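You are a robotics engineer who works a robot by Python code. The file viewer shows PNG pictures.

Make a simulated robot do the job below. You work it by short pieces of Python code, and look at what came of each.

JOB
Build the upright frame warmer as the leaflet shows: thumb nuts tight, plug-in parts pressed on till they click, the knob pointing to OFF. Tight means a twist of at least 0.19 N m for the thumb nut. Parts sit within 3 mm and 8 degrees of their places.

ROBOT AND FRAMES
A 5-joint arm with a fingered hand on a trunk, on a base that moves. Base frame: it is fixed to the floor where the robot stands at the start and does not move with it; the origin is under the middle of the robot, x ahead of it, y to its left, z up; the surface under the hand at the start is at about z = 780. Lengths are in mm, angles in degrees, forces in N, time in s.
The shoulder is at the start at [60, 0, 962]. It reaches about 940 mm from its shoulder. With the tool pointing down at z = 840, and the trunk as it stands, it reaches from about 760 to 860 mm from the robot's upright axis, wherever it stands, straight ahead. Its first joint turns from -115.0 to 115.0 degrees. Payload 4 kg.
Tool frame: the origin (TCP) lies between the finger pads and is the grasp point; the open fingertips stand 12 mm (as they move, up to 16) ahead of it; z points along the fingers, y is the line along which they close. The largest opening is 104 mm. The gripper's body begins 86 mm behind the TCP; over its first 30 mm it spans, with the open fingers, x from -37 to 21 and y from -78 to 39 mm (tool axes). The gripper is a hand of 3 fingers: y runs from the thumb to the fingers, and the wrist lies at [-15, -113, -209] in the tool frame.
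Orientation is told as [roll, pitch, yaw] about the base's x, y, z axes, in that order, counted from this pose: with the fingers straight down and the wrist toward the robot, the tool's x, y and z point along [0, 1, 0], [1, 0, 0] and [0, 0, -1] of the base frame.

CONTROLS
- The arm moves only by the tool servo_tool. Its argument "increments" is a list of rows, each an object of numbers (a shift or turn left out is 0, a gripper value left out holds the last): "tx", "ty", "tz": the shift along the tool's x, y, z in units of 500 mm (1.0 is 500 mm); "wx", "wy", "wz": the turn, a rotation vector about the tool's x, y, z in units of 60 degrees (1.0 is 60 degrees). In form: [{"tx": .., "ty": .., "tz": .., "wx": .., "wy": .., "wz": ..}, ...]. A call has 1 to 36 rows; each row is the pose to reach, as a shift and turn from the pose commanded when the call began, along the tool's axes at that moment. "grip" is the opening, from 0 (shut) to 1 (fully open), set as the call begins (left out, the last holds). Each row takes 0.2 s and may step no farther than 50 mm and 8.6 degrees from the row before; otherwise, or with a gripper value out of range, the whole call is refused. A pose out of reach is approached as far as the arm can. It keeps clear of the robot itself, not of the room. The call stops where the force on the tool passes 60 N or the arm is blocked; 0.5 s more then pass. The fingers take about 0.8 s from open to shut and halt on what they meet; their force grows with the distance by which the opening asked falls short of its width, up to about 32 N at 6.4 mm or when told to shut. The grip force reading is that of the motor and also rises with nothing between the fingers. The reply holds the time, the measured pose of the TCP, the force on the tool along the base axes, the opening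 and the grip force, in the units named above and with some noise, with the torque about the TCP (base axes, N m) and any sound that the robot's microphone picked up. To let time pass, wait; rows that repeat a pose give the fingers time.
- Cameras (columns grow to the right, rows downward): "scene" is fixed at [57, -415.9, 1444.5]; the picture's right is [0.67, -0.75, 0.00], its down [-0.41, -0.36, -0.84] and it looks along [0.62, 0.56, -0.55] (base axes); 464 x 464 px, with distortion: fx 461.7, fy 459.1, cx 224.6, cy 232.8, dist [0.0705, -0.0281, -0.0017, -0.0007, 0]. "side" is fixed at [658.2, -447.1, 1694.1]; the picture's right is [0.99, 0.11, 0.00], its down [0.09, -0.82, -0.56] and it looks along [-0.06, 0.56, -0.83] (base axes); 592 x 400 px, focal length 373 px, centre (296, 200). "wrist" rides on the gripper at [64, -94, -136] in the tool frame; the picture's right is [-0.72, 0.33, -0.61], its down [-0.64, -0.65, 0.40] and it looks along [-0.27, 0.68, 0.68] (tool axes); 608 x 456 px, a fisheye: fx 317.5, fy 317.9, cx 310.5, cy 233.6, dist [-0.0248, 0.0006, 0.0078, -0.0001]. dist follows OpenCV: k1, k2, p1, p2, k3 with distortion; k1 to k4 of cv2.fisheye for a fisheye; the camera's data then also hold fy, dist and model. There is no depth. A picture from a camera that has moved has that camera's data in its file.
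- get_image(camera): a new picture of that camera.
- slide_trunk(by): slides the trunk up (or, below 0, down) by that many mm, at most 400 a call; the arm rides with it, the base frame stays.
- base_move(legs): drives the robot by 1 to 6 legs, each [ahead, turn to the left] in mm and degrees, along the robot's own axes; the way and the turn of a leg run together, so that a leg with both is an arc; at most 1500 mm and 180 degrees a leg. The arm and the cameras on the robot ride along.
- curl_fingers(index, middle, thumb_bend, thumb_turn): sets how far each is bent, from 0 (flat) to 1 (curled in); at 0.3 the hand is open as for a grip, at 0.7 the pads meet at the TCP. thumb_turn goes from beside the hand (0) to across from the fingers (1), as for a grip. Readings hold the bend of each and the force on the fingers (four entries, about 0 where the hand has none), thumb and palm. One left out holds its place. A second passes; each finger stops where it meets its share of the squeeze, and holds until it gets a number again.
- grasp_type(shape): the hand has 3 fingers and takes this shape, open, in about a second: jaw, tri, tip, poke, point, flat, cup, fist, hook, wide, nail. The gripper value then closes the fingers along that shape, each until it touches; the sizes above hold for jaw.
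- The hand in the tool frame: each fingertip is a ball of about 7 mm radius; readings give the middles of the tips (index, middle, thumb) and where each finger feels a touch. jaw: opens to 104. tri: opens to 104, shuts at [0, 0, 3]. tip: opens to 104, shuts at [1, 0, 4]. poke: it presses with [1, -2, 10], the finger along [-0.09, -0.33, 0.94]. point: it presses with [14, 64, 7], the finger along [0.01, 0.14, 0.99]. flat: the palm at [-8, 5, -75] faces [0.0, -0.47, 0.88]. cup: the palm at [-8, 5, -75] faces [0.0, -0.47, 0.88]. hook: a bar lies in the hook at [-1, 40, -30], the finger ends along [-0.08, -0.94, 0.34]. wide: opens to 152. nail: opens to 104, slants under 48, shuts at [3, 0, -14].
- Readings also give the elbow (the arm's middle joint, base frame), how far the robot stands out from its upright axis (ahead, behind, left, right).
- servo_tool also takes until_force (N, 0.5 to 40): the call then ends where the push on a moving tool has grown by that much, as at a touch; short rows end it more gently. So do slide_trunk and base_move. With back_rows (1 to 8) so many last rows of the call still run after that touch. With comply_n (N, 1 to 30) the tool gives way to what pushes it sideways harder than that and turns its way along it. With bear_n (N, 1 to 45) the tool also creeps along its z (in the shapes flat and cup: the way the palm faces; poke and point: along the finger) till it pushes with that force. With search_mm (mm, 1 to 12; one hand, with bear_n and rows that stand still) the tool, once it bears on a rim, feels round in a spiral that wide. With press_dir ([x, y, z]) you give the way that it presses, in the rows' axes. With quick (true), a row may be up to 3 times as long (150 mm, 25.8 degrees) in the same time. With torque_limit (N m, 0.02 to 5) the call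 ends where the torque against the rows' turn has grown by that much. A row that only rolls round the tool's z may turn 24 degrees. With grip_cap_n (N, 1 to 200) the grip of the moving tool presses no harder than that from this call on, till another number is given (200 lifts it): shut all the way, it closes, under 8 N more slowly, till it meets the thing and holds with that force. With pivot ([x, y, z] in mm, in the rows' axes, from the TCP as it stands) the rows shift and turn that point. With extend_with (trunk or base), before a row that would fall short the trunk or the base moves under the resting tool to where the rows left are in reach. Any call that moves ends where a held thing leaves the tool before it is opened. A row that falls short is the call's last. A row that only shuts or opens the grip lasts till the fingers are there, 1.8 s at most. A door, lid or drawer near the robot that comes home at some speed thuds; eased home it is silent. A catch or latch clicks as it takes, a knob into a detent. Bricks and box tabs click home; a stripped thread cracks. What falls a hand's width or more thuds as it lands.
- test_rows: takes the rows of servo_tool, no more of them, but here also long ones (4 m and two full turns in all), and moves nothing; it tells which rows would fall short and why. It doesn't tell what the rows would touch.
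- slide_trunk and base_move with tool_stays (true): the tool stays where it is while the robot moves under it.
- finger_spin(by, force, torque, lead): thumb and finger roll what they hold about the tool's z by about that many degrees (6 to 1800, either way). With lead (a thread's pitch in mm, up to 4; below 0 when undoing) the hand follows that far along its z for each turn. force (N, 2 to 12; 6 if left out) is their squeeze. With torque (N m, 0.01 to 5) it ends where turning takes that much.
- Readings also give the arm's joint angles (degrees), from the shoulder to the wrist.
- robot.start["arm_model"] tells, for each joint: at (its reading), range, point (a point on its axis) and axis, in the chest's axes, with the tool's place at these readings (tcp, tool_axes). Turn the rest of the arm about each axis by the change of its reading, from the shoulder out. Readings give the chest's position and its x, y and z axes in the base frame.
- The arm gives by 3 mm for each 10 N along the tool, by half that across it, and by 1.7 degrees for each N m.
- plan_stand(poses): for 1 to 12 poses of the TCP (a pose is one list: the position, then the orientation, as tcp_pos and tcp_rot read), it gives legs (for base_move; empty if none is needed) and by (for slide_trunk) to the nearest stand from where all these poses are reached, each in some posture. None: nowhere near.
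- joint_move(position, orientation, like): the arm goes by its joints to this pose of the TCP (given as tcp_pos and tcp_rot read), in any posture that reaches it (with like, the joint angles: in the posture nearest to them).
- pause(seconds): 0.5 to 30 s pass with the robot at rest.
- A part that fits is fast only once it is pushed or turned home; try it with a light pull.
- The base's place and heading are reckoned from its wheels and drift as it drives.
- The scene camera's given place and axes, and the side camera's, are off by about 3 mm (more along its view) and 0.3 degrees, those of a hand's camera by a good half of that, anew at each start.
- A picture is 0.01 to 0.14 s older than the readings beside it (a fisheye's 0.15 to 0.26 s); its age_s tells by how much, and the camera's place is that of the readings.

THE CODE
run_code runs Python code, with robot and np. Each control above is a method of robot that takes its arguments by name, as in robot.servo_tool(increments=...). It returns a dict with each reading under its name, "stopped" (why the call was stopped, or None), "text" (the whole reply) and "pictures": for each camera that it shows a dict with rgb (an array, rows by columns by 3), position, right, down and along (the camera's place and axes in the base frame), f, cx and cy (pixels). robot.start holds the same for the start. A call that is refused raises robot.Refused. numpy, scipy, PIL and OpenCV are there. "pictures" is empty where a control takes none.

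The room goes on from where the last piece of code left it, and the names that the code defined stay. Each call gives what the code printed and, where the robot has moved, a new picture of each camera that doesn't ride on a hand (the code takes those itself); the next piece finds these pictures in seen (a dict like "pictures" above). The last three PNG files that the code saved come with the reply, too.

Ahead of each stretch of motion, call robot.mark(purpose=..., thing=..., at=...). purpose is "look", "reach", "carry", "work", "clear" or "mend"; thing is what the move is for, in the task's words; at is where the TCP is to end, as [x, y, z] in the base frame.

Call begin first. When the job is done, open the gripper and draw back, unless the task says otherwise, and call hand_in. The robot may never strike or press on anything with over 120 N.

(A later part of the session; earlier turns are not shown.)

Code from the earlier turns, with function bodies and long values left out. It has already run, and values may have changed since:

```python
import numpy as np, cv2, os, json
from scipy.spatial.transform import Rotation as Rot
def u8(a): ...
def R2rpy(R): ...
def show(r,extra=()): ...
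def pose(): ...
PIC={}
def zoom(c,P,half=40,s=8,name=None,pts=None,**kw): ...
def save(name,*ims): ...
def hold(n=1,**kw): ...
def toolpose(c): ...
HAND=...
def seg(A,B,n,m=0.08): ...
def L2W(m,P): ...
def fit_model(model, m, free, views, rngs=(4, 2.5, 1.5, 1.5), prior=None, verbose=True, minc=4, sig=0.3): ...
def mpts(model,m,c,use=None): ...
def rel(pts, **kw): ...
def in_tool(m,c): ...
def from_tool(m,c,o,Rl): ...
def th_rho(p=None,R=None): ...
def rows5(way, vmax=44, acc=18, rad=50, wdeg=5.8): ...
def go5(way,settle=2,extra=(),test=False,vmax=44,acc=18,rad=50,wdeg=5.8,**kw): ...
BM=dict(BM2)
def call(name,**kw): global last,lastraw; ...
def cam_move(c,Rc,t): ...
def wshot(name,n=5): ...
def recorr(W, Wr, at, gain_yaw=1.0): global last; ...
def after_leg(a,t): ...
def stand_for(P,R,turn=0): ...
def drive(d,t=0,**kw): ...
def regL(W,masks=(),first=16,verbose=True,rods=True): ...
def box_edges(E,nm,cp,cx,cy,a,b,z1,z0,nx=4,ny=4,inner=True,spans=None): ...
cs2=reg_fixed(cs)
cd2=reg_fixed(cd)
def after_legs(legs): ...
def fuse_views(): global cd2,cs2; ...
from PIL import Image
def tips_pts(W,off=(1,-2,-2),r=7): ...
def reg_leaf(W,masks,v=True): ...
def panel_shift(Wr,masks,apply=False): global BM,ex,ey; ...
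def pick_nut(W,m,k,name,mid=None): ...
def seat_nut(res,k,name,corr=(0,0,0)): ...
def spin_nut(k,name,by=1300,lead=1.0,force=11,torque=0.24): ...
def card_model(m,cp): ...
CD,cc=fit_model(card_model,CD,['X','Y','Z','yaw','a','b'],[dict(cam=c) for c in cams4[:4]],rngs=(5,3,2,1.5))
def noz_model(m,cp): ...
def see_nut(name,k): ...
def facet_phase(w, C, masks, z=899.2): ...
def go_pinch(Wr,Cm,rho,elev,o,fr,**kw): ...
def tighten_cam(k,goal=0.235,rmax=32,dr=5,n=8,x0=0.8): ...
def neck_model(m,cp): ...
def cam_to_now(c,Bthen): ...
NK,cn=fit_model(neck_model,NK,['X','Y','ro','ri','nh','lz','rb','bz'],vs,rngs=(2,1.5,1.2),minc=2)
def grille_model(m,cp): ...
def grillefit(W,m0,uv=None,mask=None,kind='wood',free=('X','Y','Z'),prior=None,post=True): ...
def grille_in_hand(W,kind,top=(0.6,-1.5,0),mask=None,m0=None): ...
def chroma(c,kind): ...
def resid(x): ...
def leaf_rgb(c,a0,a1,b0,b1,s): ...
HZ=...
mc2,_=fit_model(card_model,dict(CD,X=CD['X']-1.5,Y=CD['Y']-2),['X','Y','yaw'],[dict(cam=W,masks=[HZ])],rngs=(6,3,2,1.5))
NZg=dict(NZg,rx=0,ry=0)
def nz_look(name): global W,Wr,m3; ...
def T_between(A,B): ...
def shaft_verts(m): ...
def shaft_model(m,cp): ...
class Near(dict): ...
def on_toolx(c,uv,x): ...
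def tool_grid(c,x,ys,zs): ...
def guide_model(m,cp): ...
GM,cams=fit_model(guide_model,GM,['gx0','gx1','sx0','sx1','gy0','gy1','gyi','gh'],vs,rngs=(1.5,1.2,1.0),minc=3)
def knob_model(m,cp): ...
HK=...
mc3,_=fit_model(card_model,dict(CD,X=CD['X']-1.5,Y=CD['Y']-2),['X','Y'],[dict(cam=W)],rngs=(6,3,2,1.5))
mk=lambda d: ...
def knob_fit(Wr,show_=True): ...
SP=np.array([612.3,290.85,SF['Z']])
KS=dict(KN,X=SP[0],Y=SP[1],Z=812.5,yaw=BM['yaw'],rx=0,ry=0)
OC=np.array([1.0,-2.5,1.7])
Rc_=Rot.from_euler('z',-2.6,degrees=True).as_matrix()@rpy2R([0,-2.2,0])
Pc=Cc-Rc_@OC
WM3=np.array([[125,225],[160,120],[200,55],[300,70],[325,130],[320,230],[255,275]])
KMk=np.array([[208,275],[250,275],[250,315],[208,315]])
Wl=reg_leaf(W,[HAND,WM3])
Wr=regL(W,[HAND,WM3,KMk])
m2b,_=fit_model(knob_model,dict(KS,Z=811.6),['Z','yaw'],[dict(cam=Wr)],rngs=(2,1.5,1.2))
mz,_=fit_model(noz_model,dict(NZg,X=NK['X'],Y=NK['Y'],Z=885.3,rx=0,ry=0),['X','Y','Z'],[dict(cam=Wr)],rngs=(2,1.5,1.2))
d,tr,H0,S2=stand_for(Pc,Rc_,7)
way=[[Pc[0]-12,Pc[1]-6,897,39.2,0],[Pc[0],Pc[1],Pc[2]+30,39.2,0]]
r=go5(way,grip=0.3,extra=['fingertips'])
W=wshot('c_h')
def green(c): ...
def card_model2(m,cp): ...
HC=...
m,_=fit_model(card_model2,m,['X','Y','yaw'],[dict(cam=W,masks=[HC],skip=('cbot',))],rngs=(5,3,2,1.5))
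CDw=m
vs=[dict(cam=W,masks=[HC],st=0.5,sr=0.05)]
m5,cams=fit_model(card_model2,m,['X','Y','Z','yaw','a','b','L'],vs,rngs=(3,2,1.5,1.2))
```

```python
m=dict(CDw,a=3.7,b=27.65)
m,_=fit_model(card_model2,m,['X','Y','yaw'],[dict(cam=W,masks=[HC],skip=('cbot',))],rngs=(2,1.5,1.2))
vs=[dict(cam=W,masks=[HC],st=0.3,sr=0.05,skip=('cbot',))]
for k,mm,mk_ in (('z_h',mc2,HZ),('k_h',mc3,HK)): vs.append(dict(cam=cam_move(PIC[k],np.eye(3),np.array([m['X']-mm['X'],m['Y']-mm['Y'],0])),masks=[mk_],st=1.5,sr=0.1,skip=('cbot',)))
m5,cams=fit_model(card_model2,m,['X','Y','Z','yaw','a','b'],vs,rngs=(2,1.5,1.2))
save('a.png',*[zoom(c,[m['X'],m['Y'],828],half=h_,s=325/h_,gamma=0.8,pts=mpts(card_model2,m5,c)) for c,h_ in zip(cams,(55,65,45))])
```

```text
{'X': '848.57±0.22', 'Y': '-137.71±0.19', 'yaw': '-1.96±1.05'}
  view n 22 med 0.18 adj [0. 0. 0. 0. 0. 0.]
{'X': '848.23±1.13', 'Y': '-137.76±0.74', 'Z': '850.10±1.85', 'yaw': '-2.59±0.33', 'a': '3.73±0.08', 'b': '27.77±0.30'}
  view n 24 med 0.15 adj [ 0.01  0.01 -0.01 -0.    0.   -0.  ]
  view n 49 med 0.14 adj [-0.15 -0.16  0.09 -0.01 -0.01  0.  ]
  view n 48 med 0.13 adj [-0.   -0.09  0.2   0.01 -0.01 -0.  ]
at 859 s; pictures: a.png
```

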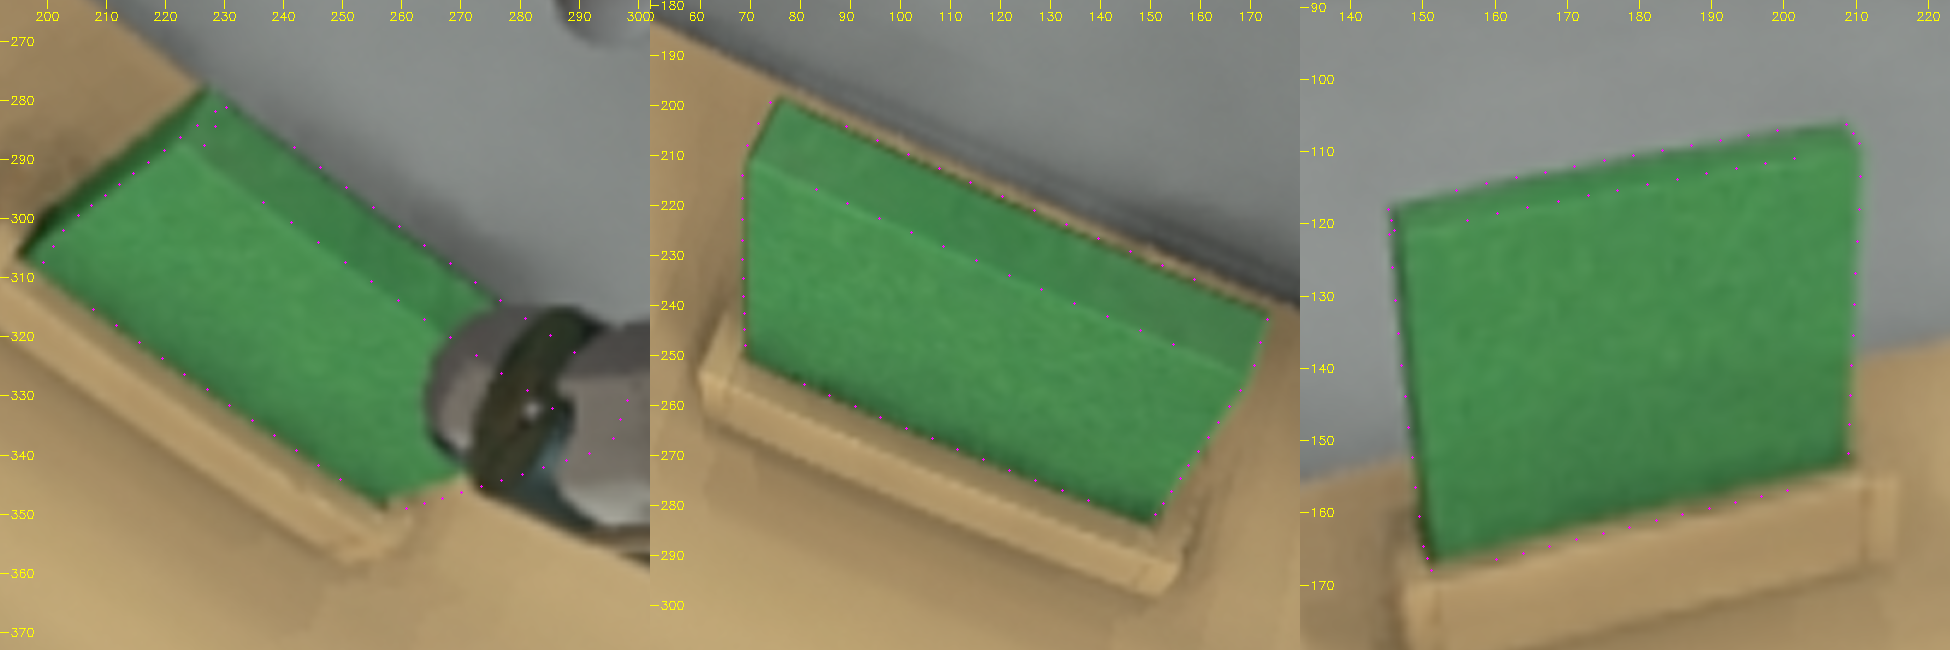

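```python
def card_sil(m,cp):
    E={}; box_edges(E,'c',cp,0,0,m['a'],m['b'],0,-m['L'],nx=3,ny=12,inner=False)
    for k in list(E):
        if k.startswith('cvert'): P=E[k][0]; E[k]=seg((*P[0,:2],-m['L']),(*P[0,:2],0),12,0.06)
    return E
m=dict(m,Y=-136.6,X=848.5,Z=849.65)
m6,_=fit_model(card_model2,m,['X','Y','yaw'],[dict(cam=W,masks=[HC],skip=('cbot',))],rngs=(1.2,1.2,1.0))
m7,_=fit_model(card_sil,m,['X','Y','yaw'],[dict(cam=green(W),masks=[HC],skip=('cbot',))],rngs=(2,1.5,1.2))
m8,_=fit_model(card_model2,m6,['X','Y','Z','yaw'],[dict(cam=W,masks=[HC])],rngs=(1.2,1.2,1.0))
save('a.png',zoom(W,[m['X'],m['Y'],828],half=55,s=8,gamma=0.8,pts=mpts(card_model2,m6,W)),zoom(green(W),[m['X'],m['Y'],828],half=55,s=8,pts=mpts(card_sil,m7,W)))
```

```text
{'X': '848.47±0.15', 'Y': '-135.28±0.24', 'yaw': '-2.78±0.68'}
  view n 22 med 0.18 adj [0. 0. 0. 0. 0. 0.]
{'X': '848.34±0.16', 'Y': '-135.09±0.14', 'yaw': '-2.42±0.60'}
  view n 25 med 0.08 adj [0. 0. 0. 0. 0. 0.]
{'X': '846.17±0.55', 'Y': '-133.73±0.27', 'Z': '853.93±1.11', 'yaw': '-2.08±0.52'}
  view n 47 med 0.11 adj [0. 0. 0. 0. 0. 0.]
at 859 s; pictures: a.png
```

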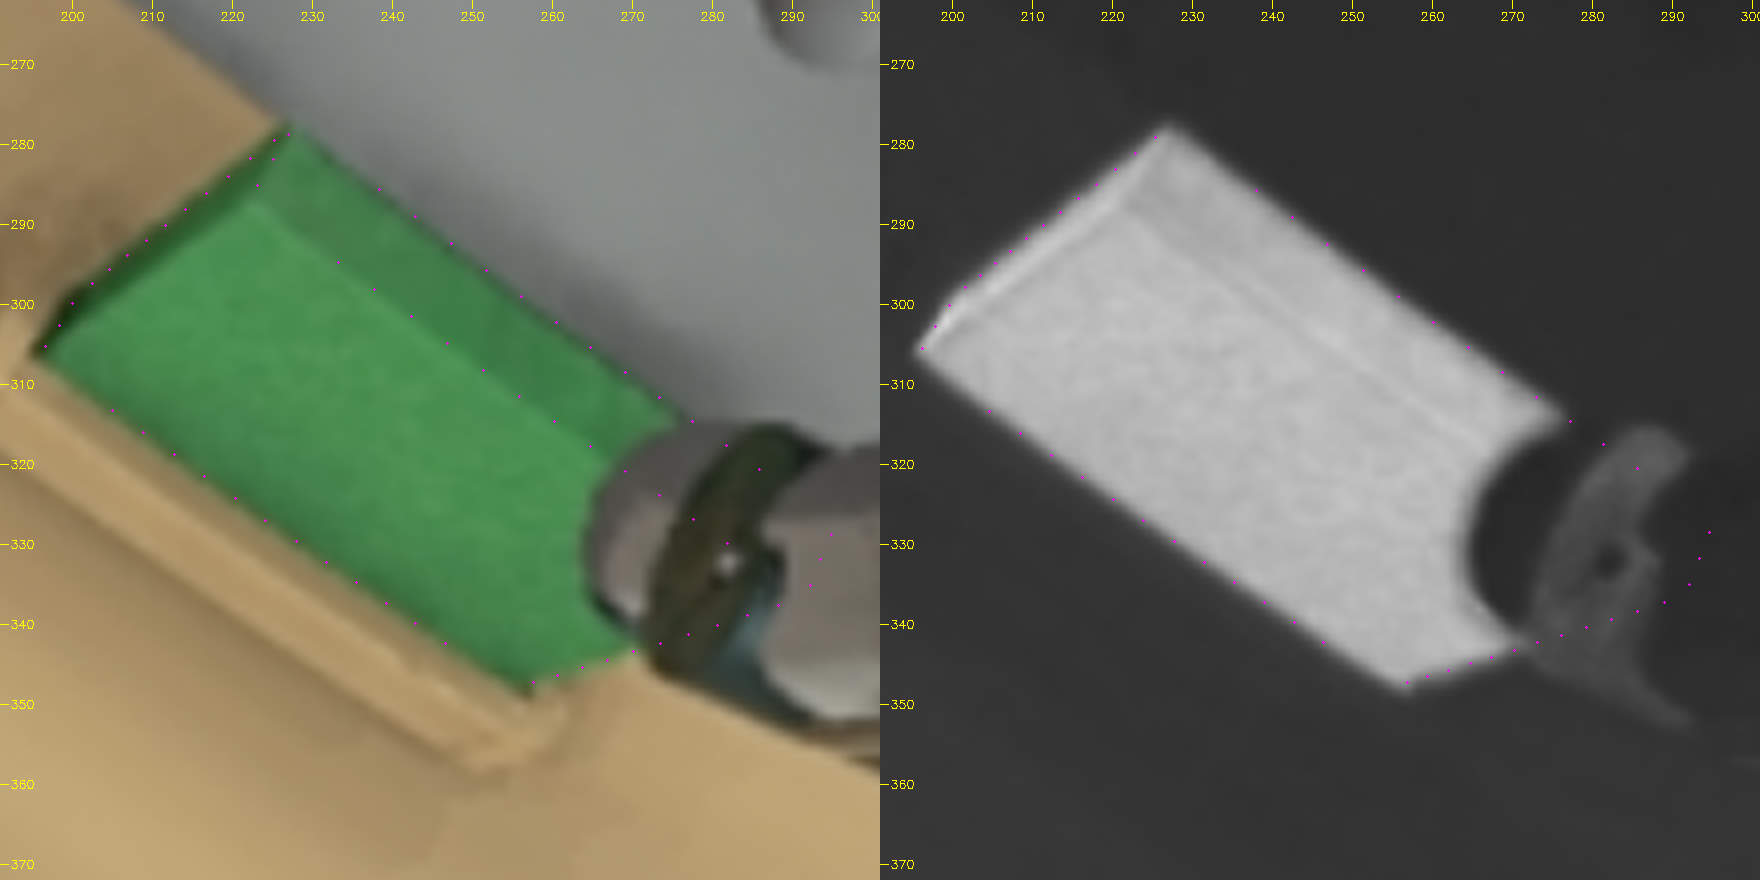

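```python
CDw=dict(m7,X=848.4,Y=-135.15,yaw=-2.6,rx=0,ry=0)
Cc=np.array([CDw['X'],CDw['Y'],CDw['Z']-4.3]); p,R=toolpose(W); d=Cc-(p+R@OC); print(d)
r=rel([[d[0]*0.7,d[1]*0.7,d[2]*0.2],[d[0],d[1],d[2]*0.55],[d[0],d[1],d[2]*0.88],d,d,d])
W=wshot('c_l')
m,_=fit_model(card_sil,CDw,['X','Y','yaw'],[dict(cam=green(W),masks=[HC],skip=('cbot',))],rngs=(4,2,1.5,1.2))
m8,_=fit_model(card_sil,m,['X','Y','Z','yaw'],[dict(cam=green(W),masks=[HC],skip=('cbot',))],rngs=(1.5,1.2))
p,R=toolpose(W); print('top in tool',(R.T@(np.array([m['X'],m['Y'],m['Z']])-p)).round(2),(R.T@(np.array([m8['X'],m8['Y'],m8['Z']])-p)).round(2))
save('a.png',zoom(W,[m['X'],m['Y'],835],half=75,s=8,gamma=0.8,pts=np.vstack([mpts(card_model2,m,W),tips_pts(W)])))
```

```text
[ -2.50176056   5.1923844  -31.25485675]
stopped=None | time=860.0 | tcp_pos=[850.4, -136.5, 847.3] | tcp_rot=[0.1, -2.0, -2.89] | contact_force=[-0.7, 0.2, 0.1] | ft_torque=[0.01, -0.04, -0.01] | gripper_width=31.4 | grip_force=0.1
   > mean force: [0.06, 0.34, 0.39]
   > joints allow a turn about the tool's z of: [0.0, 0.0]
c_l tool by camera [ 850.4 -137.7  847.2] [ 0.16 -2.12 -3.  ]
{'X': '848.37±0.13', 'Y': '-135.95±0.15', 'yaw': '-2.29±0.69'}
  view n 23 med 0.06 adj [0. 0. 0. 0. 0. 0.]
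{'X': '856.86±6257.25', 'Y': '-139.31±2485.82', 'Z': '838.45±8246.56', 'yaw': '-2.34±8.43'}
  view n 23 med 0.04 adj [0. 0. 0. 0. 0. 0.]
top in tool [ 1.66 -2.07 -2.56] [-1.28  6.16  8.95]
at 860 s; pictures: scene, side, a.png
```

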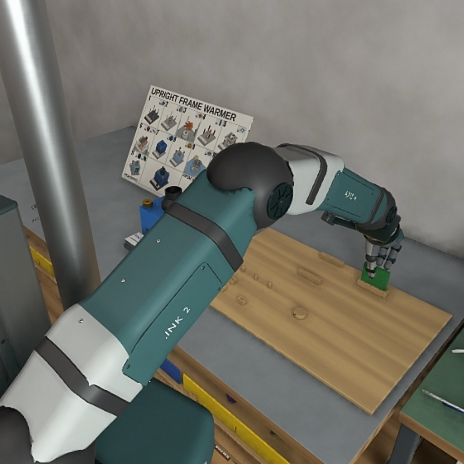

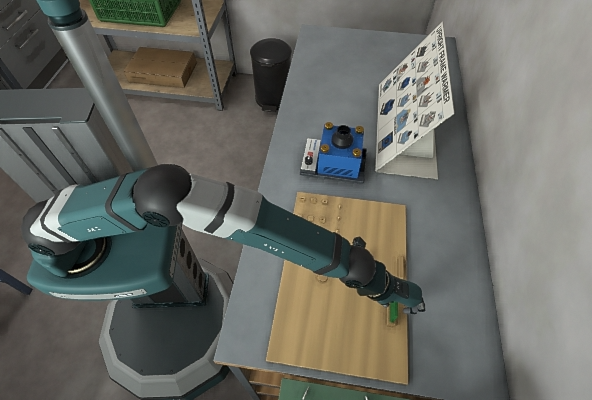

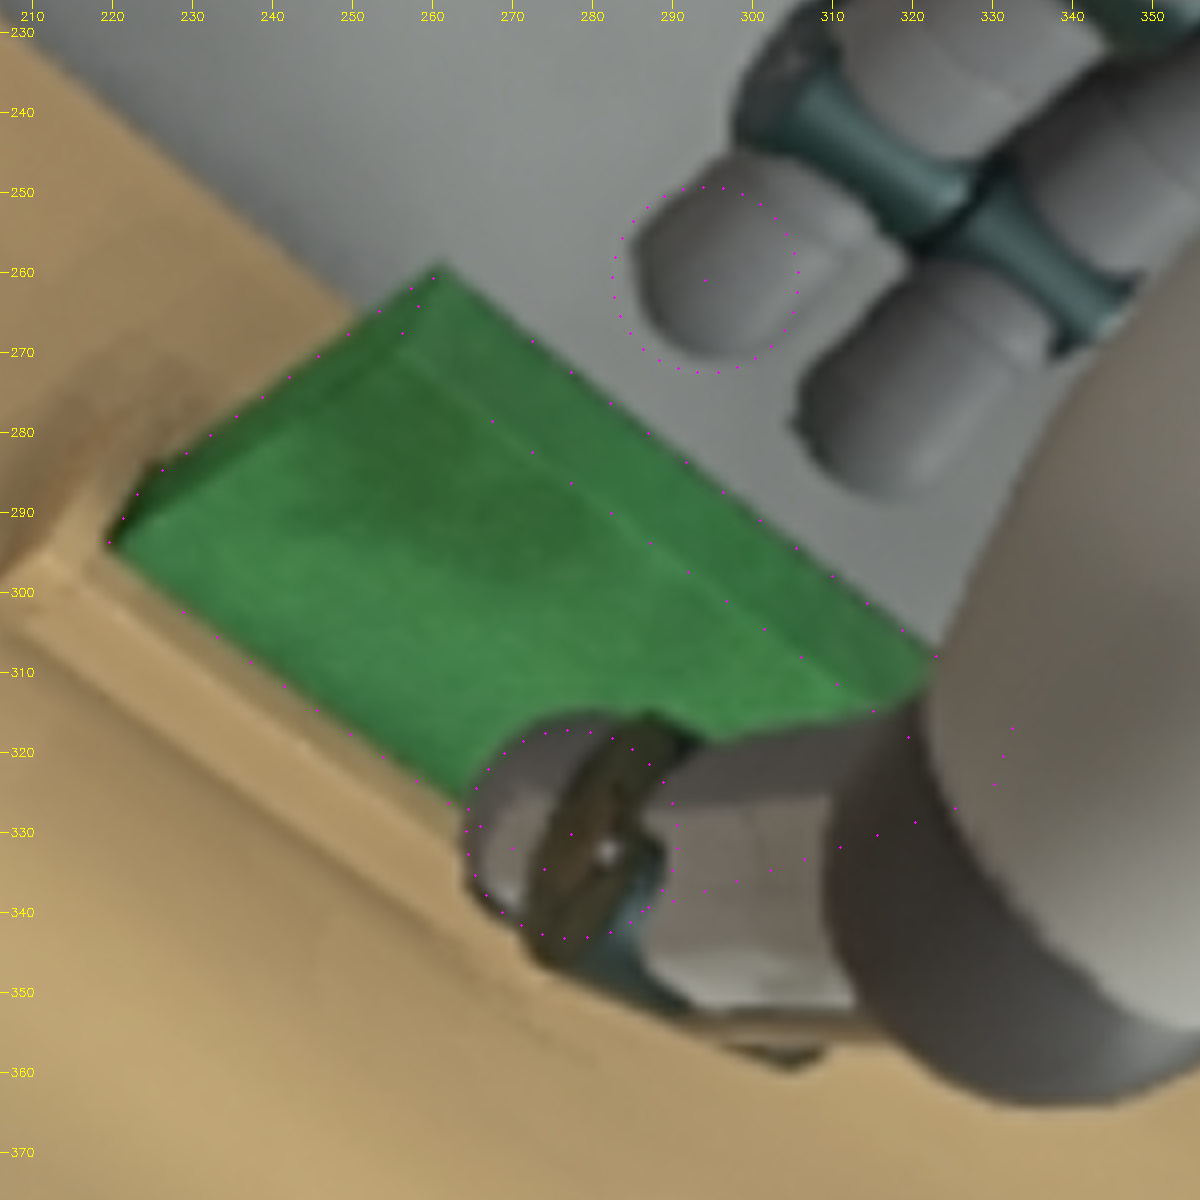

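```python
r=hold(1,grip=0,grip_cap_n=14)
W=wshot('c_g')
m,_=fit_model(card_sil,m,['X','Y','yaw'],[dict(cam=green(W),masks=[np.array([[272,318],[276,298],[290,290],[300,296],[325,290],[330,270],[608,200],[608,456],[345,360],[280,332]])],skip=('cbot',))],rngs=(4,2,1.5,1.2))
p,R=toolpose(W); print('top in tool',(R.T@(np.array([m['X'],m['Y'],m['Z']])-p)).round(2))
save('a.png',zoom(W,[m['X'],m['Y'],835],half=75,s=8,gamma=0.8,pts=np.vstack([mpts(card_model2,m,W),tips_pts(W)])))
```

```text
stopped=None | time=861.9 | tcp_pos=[850.6, -136.3, 847.4] | tcp_rot=[0.1, -2.0, -2.89] | contact_force=[-0.1, -0.6, -0.2] | ft_torque=[0.0, -0.07, 0.04] | gripper_width=5.0 | grip_force=14.0 | fingertips=[[6.3, 6.7, 3.7], [-9.0, 7.4, 4.4], [-0.4, -10.8, 1.9]] | finger forces=[5.7, 6.0, 0.1, 0.1, 11.6, 0.0]
   > mean force: [0.12, 0.05, 0.29]
   > touch: [[6.9, 1.3, 3.5], [-9.3, 1.7, 3.4], [0.2, -6.8, 1.6]]
   > joints allow a turn about the tool's z of: [0.0, 0.0]
c_g tool by camera [ 850.5 -137.6  847.3] [ 0.16 -2.15 -2.99]
{'X': '848.35±0.23', 'Y': '-136.17±0.18', 'yaw': '-3.18±0.65'}
  view n 22 med 0.19 adj [0. 0. 0. 0. 0. 0.]
top in tool [ 1.32 -2.15 -2.42]
at 862 s; pictures: scene, side, a.png
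```

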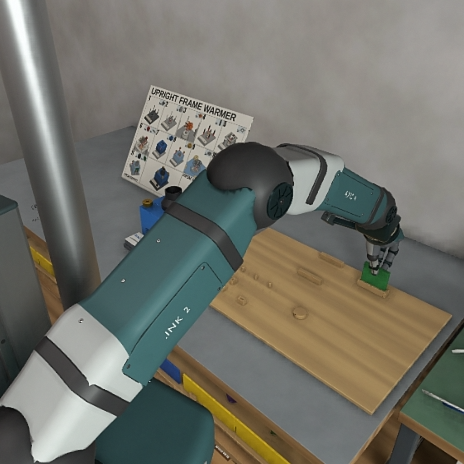

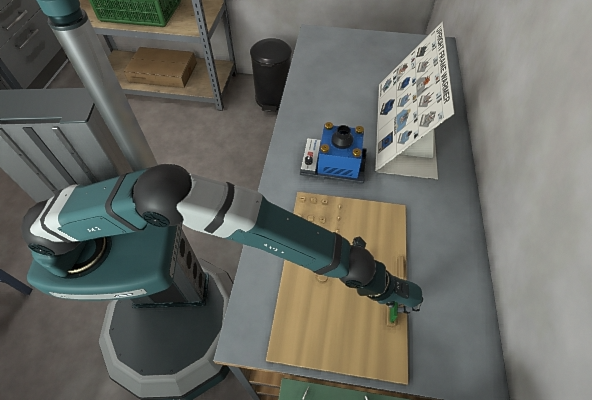

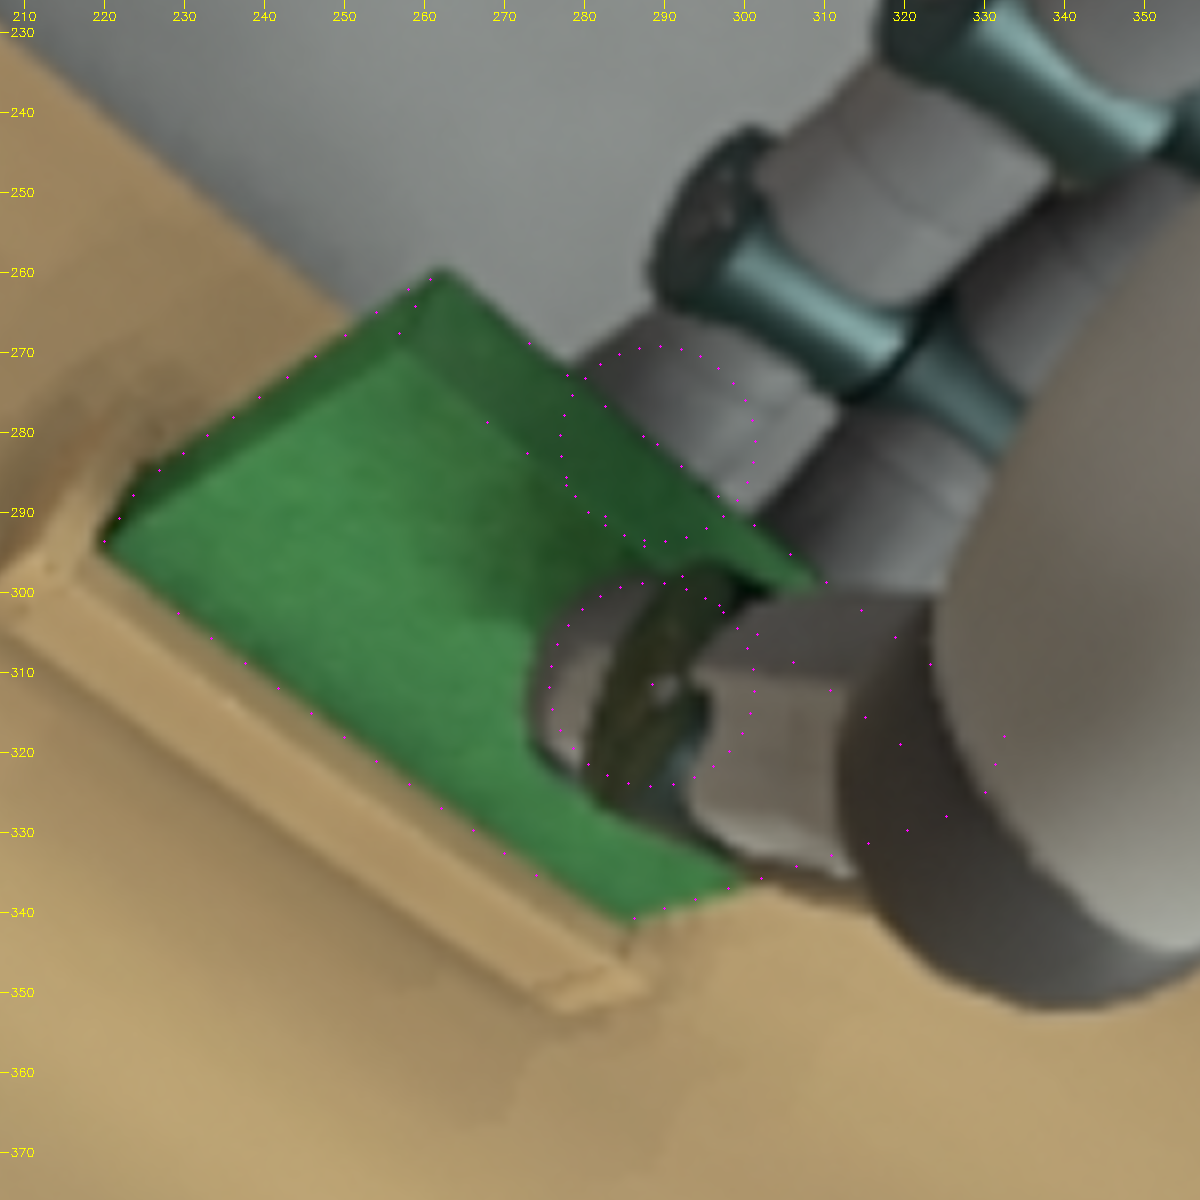

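```python
HCc=np.array([[270,318],[274,300],[290,292],[276,272],[288,255],[345,183],[390,160],[608,200],[608,456],[345,360],[303,338],[280,330]])
CG=dict(m,yaw=-2.8,rx=0,ry=0,L=60.0); oc_,Rcd=in_tool(CG,W); print(oc_)
def card_target(x,y,e,tau,H=60.0,dyaw=0):
    Rt=Rot.from_euler('z',BM['yaw']+dyaw,degrees=True).as_matrix()@Rot.from_euler('y',tau,degrees=True).as_matrix()
    Cb=L2W(BM,np.array([[x,y,GM['gh']-e]]))[0]; return Cb+Rt@[0,0,H],Rt
Ct,Rt=card_target(71.2,0,0,11.5); Rp=Rt@Rcd.T; Pp=Ct-Rp@oc_; print(Pp,R2rpy(Rp))
d,tr,H0,S2=stand_for(Pp,Rp,-7); print(d,tr,H0,S2,after_legs([[d,-7]])[2])
_,back=after_leg(d,-7); Hh=back(Pp+[12,0,42]); print(Hh)
p=pose()[0]; t0=th_rho()
way=[[p[0],p[1],p[2]+48,*t0],[*Hh,*tr]]
Q=go5(way,test=True,acc=12); print(Q.round(0))
print(robot.test_rows(increments=rows5([[*Hh,*tr],[*back(Pp+[0,0,-10]),*tr]])[0])['text'])
```

```text
[ 1.31680149 -2.14979306 -2.42487065]
[791.70966603 312.36970408 887.09490852] [ 0.12629285  9.35301717 -4.06148955]
-466.43034809282904 [27.6472192   0.26855524] [837.53753528 -63.37314018 887.09490852] [  71.12715014  345.58765698 1031.9       ] (np.float64(69.65664014869814), np.float64(405.5696342808027), np.float64(-88.5956257746675))
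[849.4480891  -61.91070806 929.09490852]
9 every row is in reach
fingertips at the last pose, as now bent (base frame): [[854.0, -44.0, 923.0], [855.0, -61.0, 923.0], [837.0, -53.0, 928.0]]
[[ 851. -136.  854.   39.    0.]
 [ 851. -135.  871.   39.    0.]
 [ 850. -124.  895.   37.    0.]
 [ 850.  -99.  912.   33.    0.]
 [ 850.  -79.  921.   30.    0.]
 [ 850.  -67.  927.   28.    0.]
 [ 849.  -62.  929.   28.    0.]]
every row is in reach
fingertips at the last pose, as now bent (base frame): [[842.0, -45.0, 871.0], [843.0, -62.0, 871.0], [825.0, -54.0, 876.0]]
at 862 s; pictures: scene, side
```

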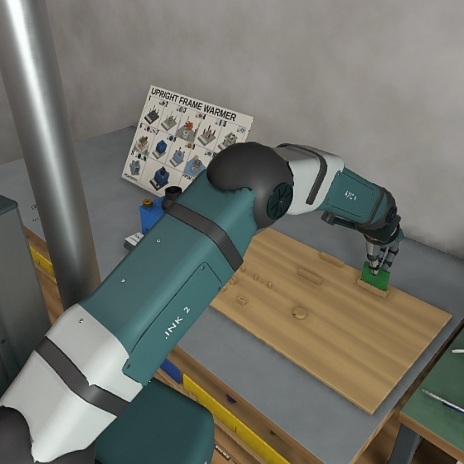

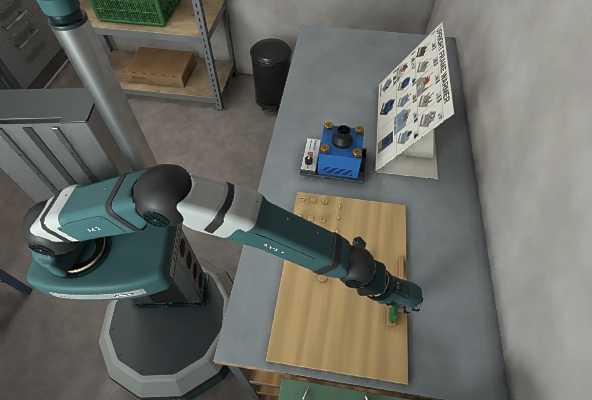

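```python
robot.mark(purpose='carry',thing='card',at=[float(Pp[0]),float(Pp[1]),881.0])
r=go5(way,acc=12,extra=['fingertips','finger forces'])
W=wshot('c_c')
m=from_tool(CG,W,oc_,Rcd); print({k:round(float(m[k]),2) for k in ('X','Y','Z','rx','ry','yaw')})
save('a.png',zoom(W,L2W(m,np.array([[0,0,-25.]]))[0],half=75,s=8,gamma=0.8,pts=np.vstack([mpts(card_model2,m,W),tips_pts(W)])))
```

```text
stopped=None | time=863.8 | tcp_pos=[850.9, -64.1, 928.2] | tcp_rot=[0.1, 9.2, 2.81] | contact_force=[0.0, -0.1, 0.2] | ft_torque=[0.0, 0.01, 0.03] | gripper_width=4.4 | grip_force=14.3 | fingertips=[[6.3, 6.7, 3.7], [-8.8, 5.7, 3.9], [-0.4, -10.8, 1.9]] | finger forces=[6.2, 5.4, 0.1, 0.0, 11.6, 0.0]
   > mean force: [-0.06, 0.78, 0.26]
   > touch: [[7.1, 2.6, 4.1], [-9.3, 1.5, 3.3], [0.6, -6.7, 2.4]]
   > joints allow a turn about the tool's z of: [0.0, 0.0]
c_c tool by camera [850.3 -63.8 928.9] [0.17 9.19 2.88]
{'X': 848.47, 'Y': -62.58, 'Z': 931.68, 'rx': 0.05, 'ry': 11.33, 'yaw': 3.08}
at 864 s; pictures: scene, side, a.png
```

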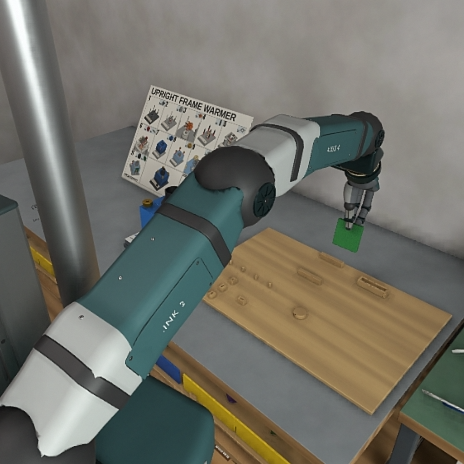

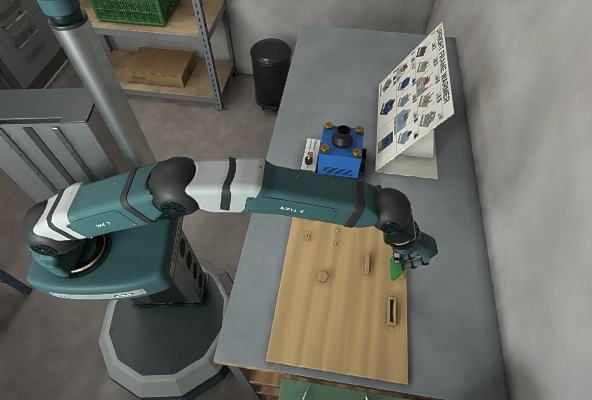

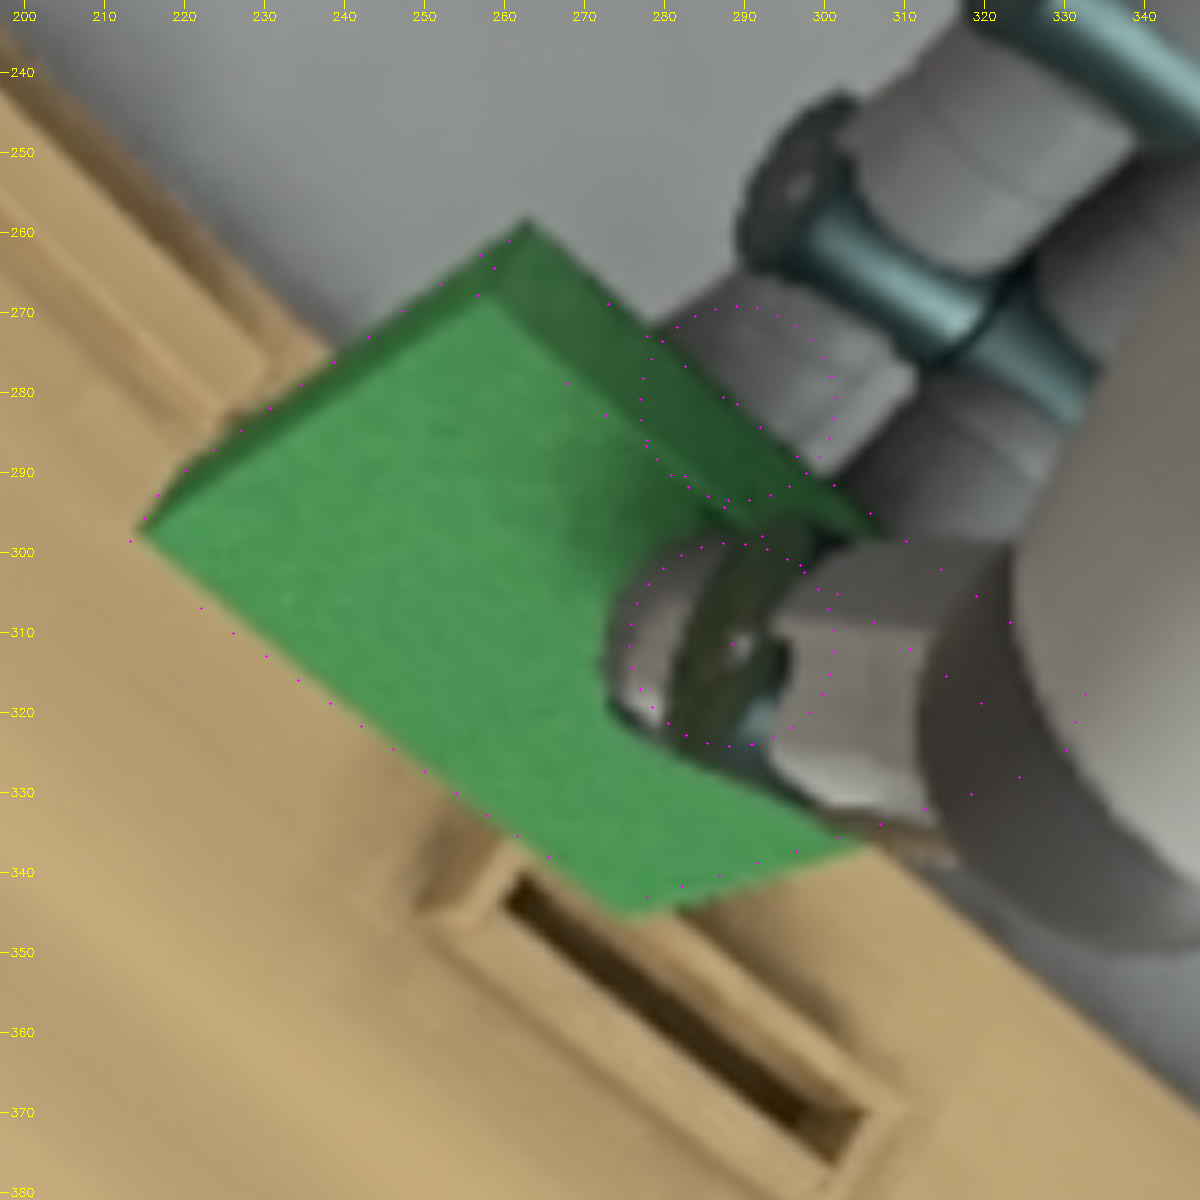

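```python
def card_all(m,cp):
    # all visible edges of the box, top centre at the origin
    a,b,L=m['a'],m['b'],m['L']; E={}; cp=np.asarray(cp,float); lo=np.array([-a,-b,-L]); hi=np.array([a,b,0.])
    seen_=lambda ax,s:(cp[ax]>hi[ax]) if s else (cp[ax]<lo[ax])
    for ax in range(3):
        o1,o2=[k for k in range(3) if k!=ax]
        for s1 in (0,1):
            for s2 in (0,1):
                v1,v2=seen_(o1,s1),seen_(o2,s2)
                if not(v1 or v2): continue
                A=lo.copy(); A[o1]=(lo,hi)[s1][o1]; A[o2]=(lo,hi)[s2][o2]; B=A.copy(); B[ax]=hi[ax]
                E[('in' if v1 and v2 else 'sil')+f'{ax}{s1}{s2}']=seg(A,B,3 if ax==0 else 14,0.25 if ax==0 else 0.05)
    return E
m=dict(m,yaw=m['yaw']-2.5)
vs=[dict(cam=W,masks=[HCc]),dict(cam=green(W),masks=[HCc],use=('sil',))]
m9,_=fit_model(card_all,m,['X','Y','Z','yaw','rx','ry','L'],vs,rngs=(2.5,1.5,1.2,1.0),prior={'L':(60,1.0)})
o9,R9=in_tool(m9,W); print(o9.round(2))
save('a.png',zoom(W,L2W(m,np.array([[0,0,-25.]]))[0],half=75,s=8,gamma=0.8,pts=np.vstack([mpts(card_all,m9,W)])))
```

```text
{'X': '847.37±0.45', 'Y': '-62.59±0.24', 'Z': '934.18±1.04', 'yaw': '0.20±0.37', 'rx': '-0.44±0.31', 'ry': '10.36±0.58', 'L': '59.73±0.94'}
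  view n 59 med 0.15 adj [0. 0. 0. 0. 0. 0.]
  view n 41 med 0.2 adj [0. 0. 0. 0. 0. 0.]
[ 1.38 -3.64 -4.72]
at 864 s; pictures: a.png
```

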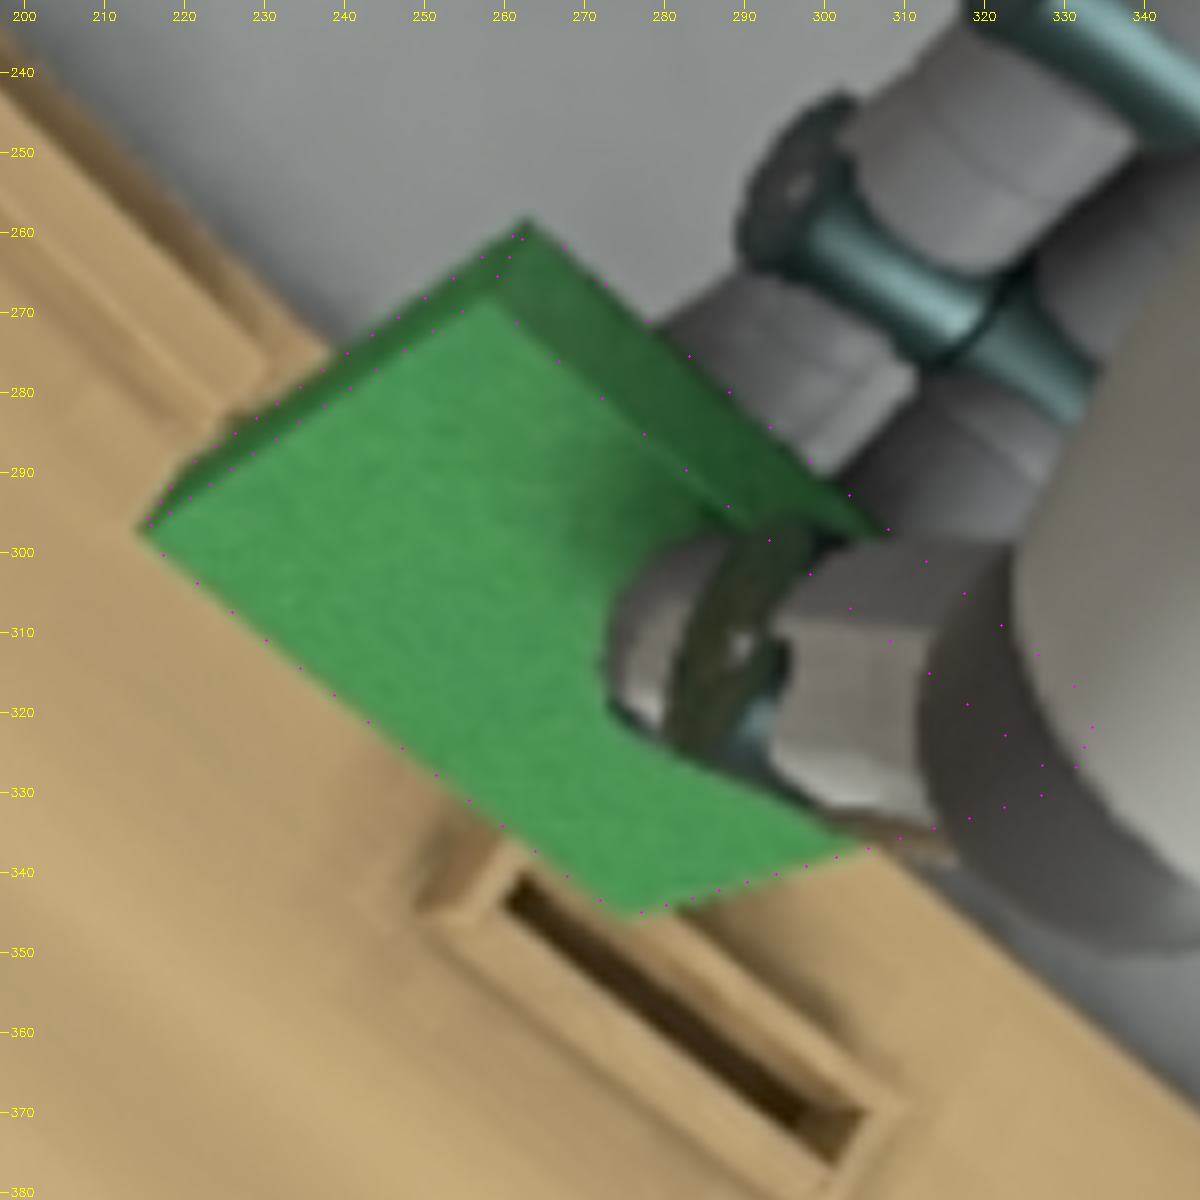

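```python
fuse_views(); CS_c,CD_c=dict(cs2),dict(cd2)
Cm_=L2W(m9,np.array([[0,0,-28.]]))[0]
save('a.png',zoom(CS_c,Cm_,half=28,s=16,pts=mpts(card_all,m9,CS_c)),zoom(CD_c,Cm_,half=28,s=16,pts=mpts(card_all,m9,CD_c)))
```

```text
at 864 s; pictures: a.png
```

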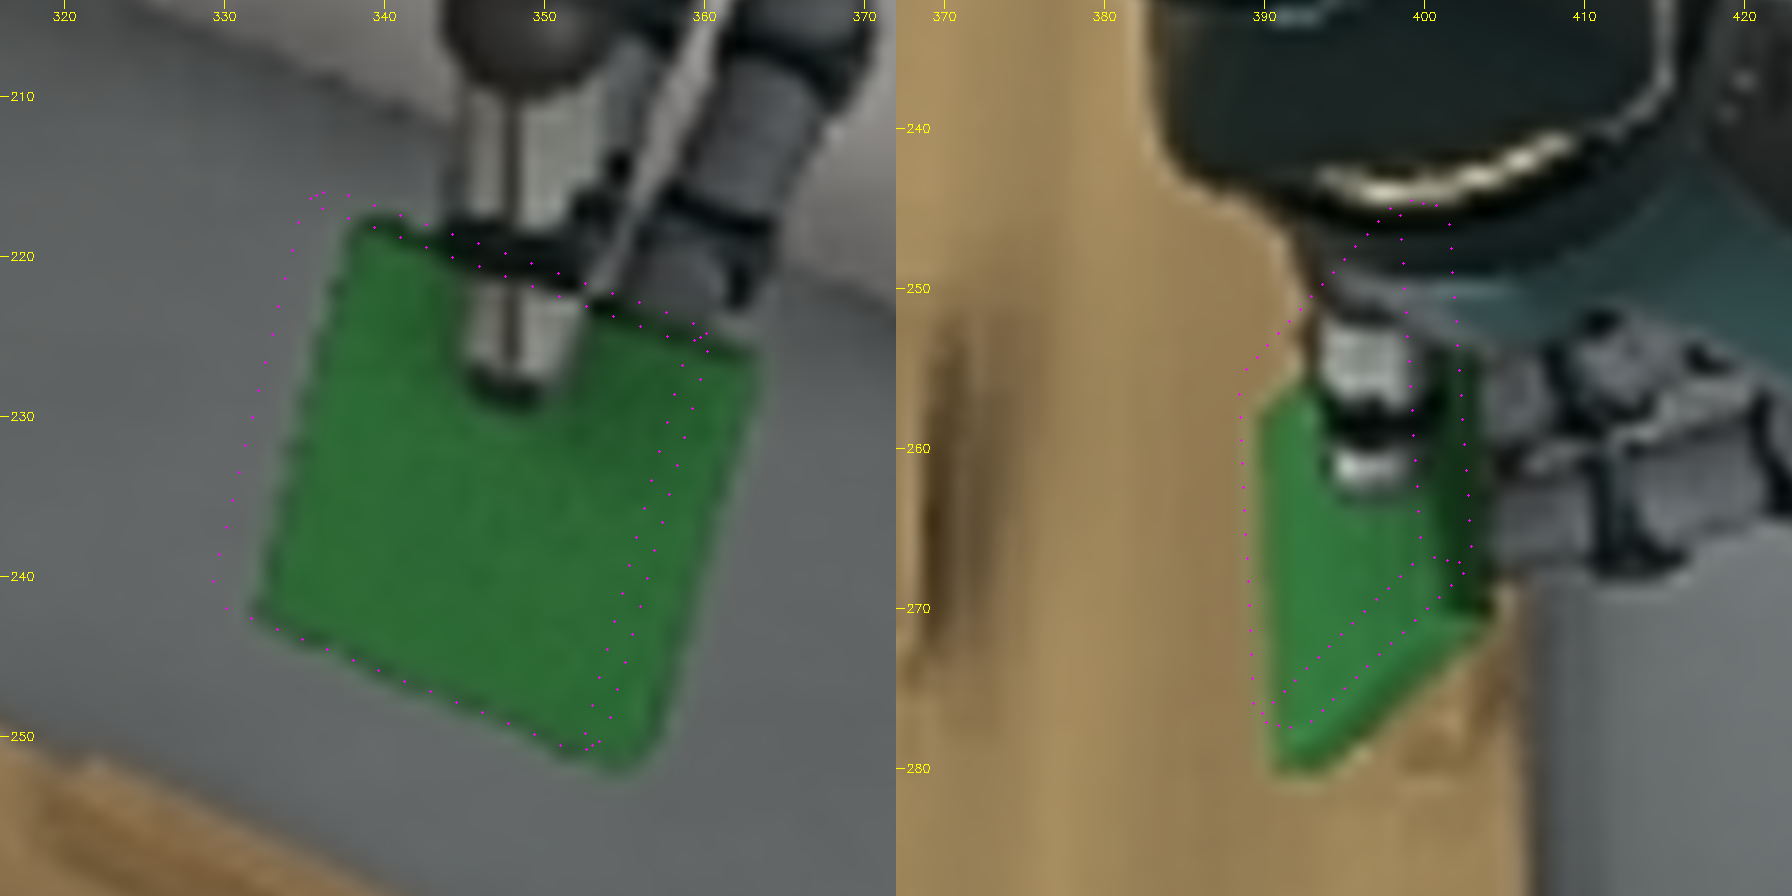

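```python
sh=np.array([-3.3,6.2,0]); a1=cam_move(CS_c,np.eye(3),sh); a2=cam_move(CD_c,np.eye(3),sh)
MS=np.array([[343,205],[366,205],[366,224],[354,225],[353,232],[343,232]]); MD=np.array([[391,235],[425,235],[425,270],[401,268],[400,264],[392,264]])
def lum(c): return c
vs=[dict(cam=W,masks=[HCc]),dict(cam=green(W),masks=[HCc],use=('sil',)),dict(cam=a1,masks=[MS],use=('sil',),st=2,sr=0.02,rs=0.8),dict(cam=green(a1),masks=[MS],use=('sil',),st=2,sr=0.02,rs=0.8),dict(cam=a2,masks=[MD],use=('sil',),st=2,sr=0.02,rs=0.8),dict(cam=green(a2),masks=[MD],use=('sil',),st=2,sr=0.02,rs=0.8)]
for sel in ((0,2,4),(1,3,5),(0,1,2,3,4,5)):
    m10,cams=fit_model(card_all,m9,['X','Y','Z','yaw','rx','ry','L'],[vs[i] for i in sel],rngs=(2,1.5,1.2,1.2))
    print('top in tool',in_tool(m10,W)[0].round(2),'bottom',L2W(m10,np.array([[0,0,-m10['L']]]))[0].round(2))
save('a.png',zoom(cams[2],Cm_,half=28,s=16,pts=mpts(card_all,m10,cams[2])),zoom(cams[4],Cm_,half=28,s=16,pts=mpts(card_all,m10,cams[4])))
```

```text
{'X': '847.25±0.47', 'Y': '-62.55±0.28', 'Z': '934.52±1.09', 'yaw': '0.57±0.39', 'rx': '-0.03±0.27', 'ry': '10.54±0.50', 'L': '59.57±0.78'}
  view n 60 med 0.16 adj [0. 0. 0. 0. 0. 0.]
  view n 52 med 0.17 adj [ 1.85  0.32  1.98  0.   -0.   -0.  ]
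  view n 35 med 0.07 adj [ 0.47  1.3   0.63  0.   -0.   -0.  ]
top in tool [ 1.42 -3.81 -5.04] bottom [836.35 -62.69 875.96]
{'X': '847.86±0.53', 'Y': '-62.87±0.27', 'Z': '931.97±1.10', 'yaw': '-0.31±0.44', 'rx': '-0.61±0.32', 'ry': '10.66±0.57', 'L': '58.59±0.71'}
  view n 40 med 0.1 adj [0. 0. 0. 0. 0. 0.]
  view n 53 med 0.07 adj [ 0.88 -0.82  1.01 -0.   -0.   -0.  ]
  view n 34 med 0.06 adj [ 0.53 -0.63 -0.05 -0.   -0.   -0.  ]
top in tool [ 1.06 -2.81 -2.62] bottom [837.02 -63.43 874.4 ]
{'X': '847.75±0.36', 'Y': '-62.77±0.20', 'Z': '933.28±0.80', 'yaw': '0.16±0.30', 'rx': '-0.31±0.23', 'ry': '10.85±0.39', 'L': '59.06±0.56'}
  view n 60 med 0.15 adj [0. 0. 0. 0. 0. 0.]
  view n 40 med 0.18 adj [0. 0. 0. 0. 0. 0.]
  view n 53 med 0.21 adj [ 1.93 -0.16  1.31  0.   -0.   -0.  ]
  view n 52 med 0.09 adj [ 0.85 -0.51  1.8   0.   -0.   -0.  ]
  view n 35 med 0.09 adj [ 0.66  0.79  0.39  0.   -0.   -0.  ]
  view n 34 med 0.07 adj [ 0.35 -0.27  0.1  -0.   -0.   -0.  ]
top in tool [ 1.17 -3.13 -3.89] bottom [836.63 -63.12 875.28]
at 864 s; pictures: a.png
```

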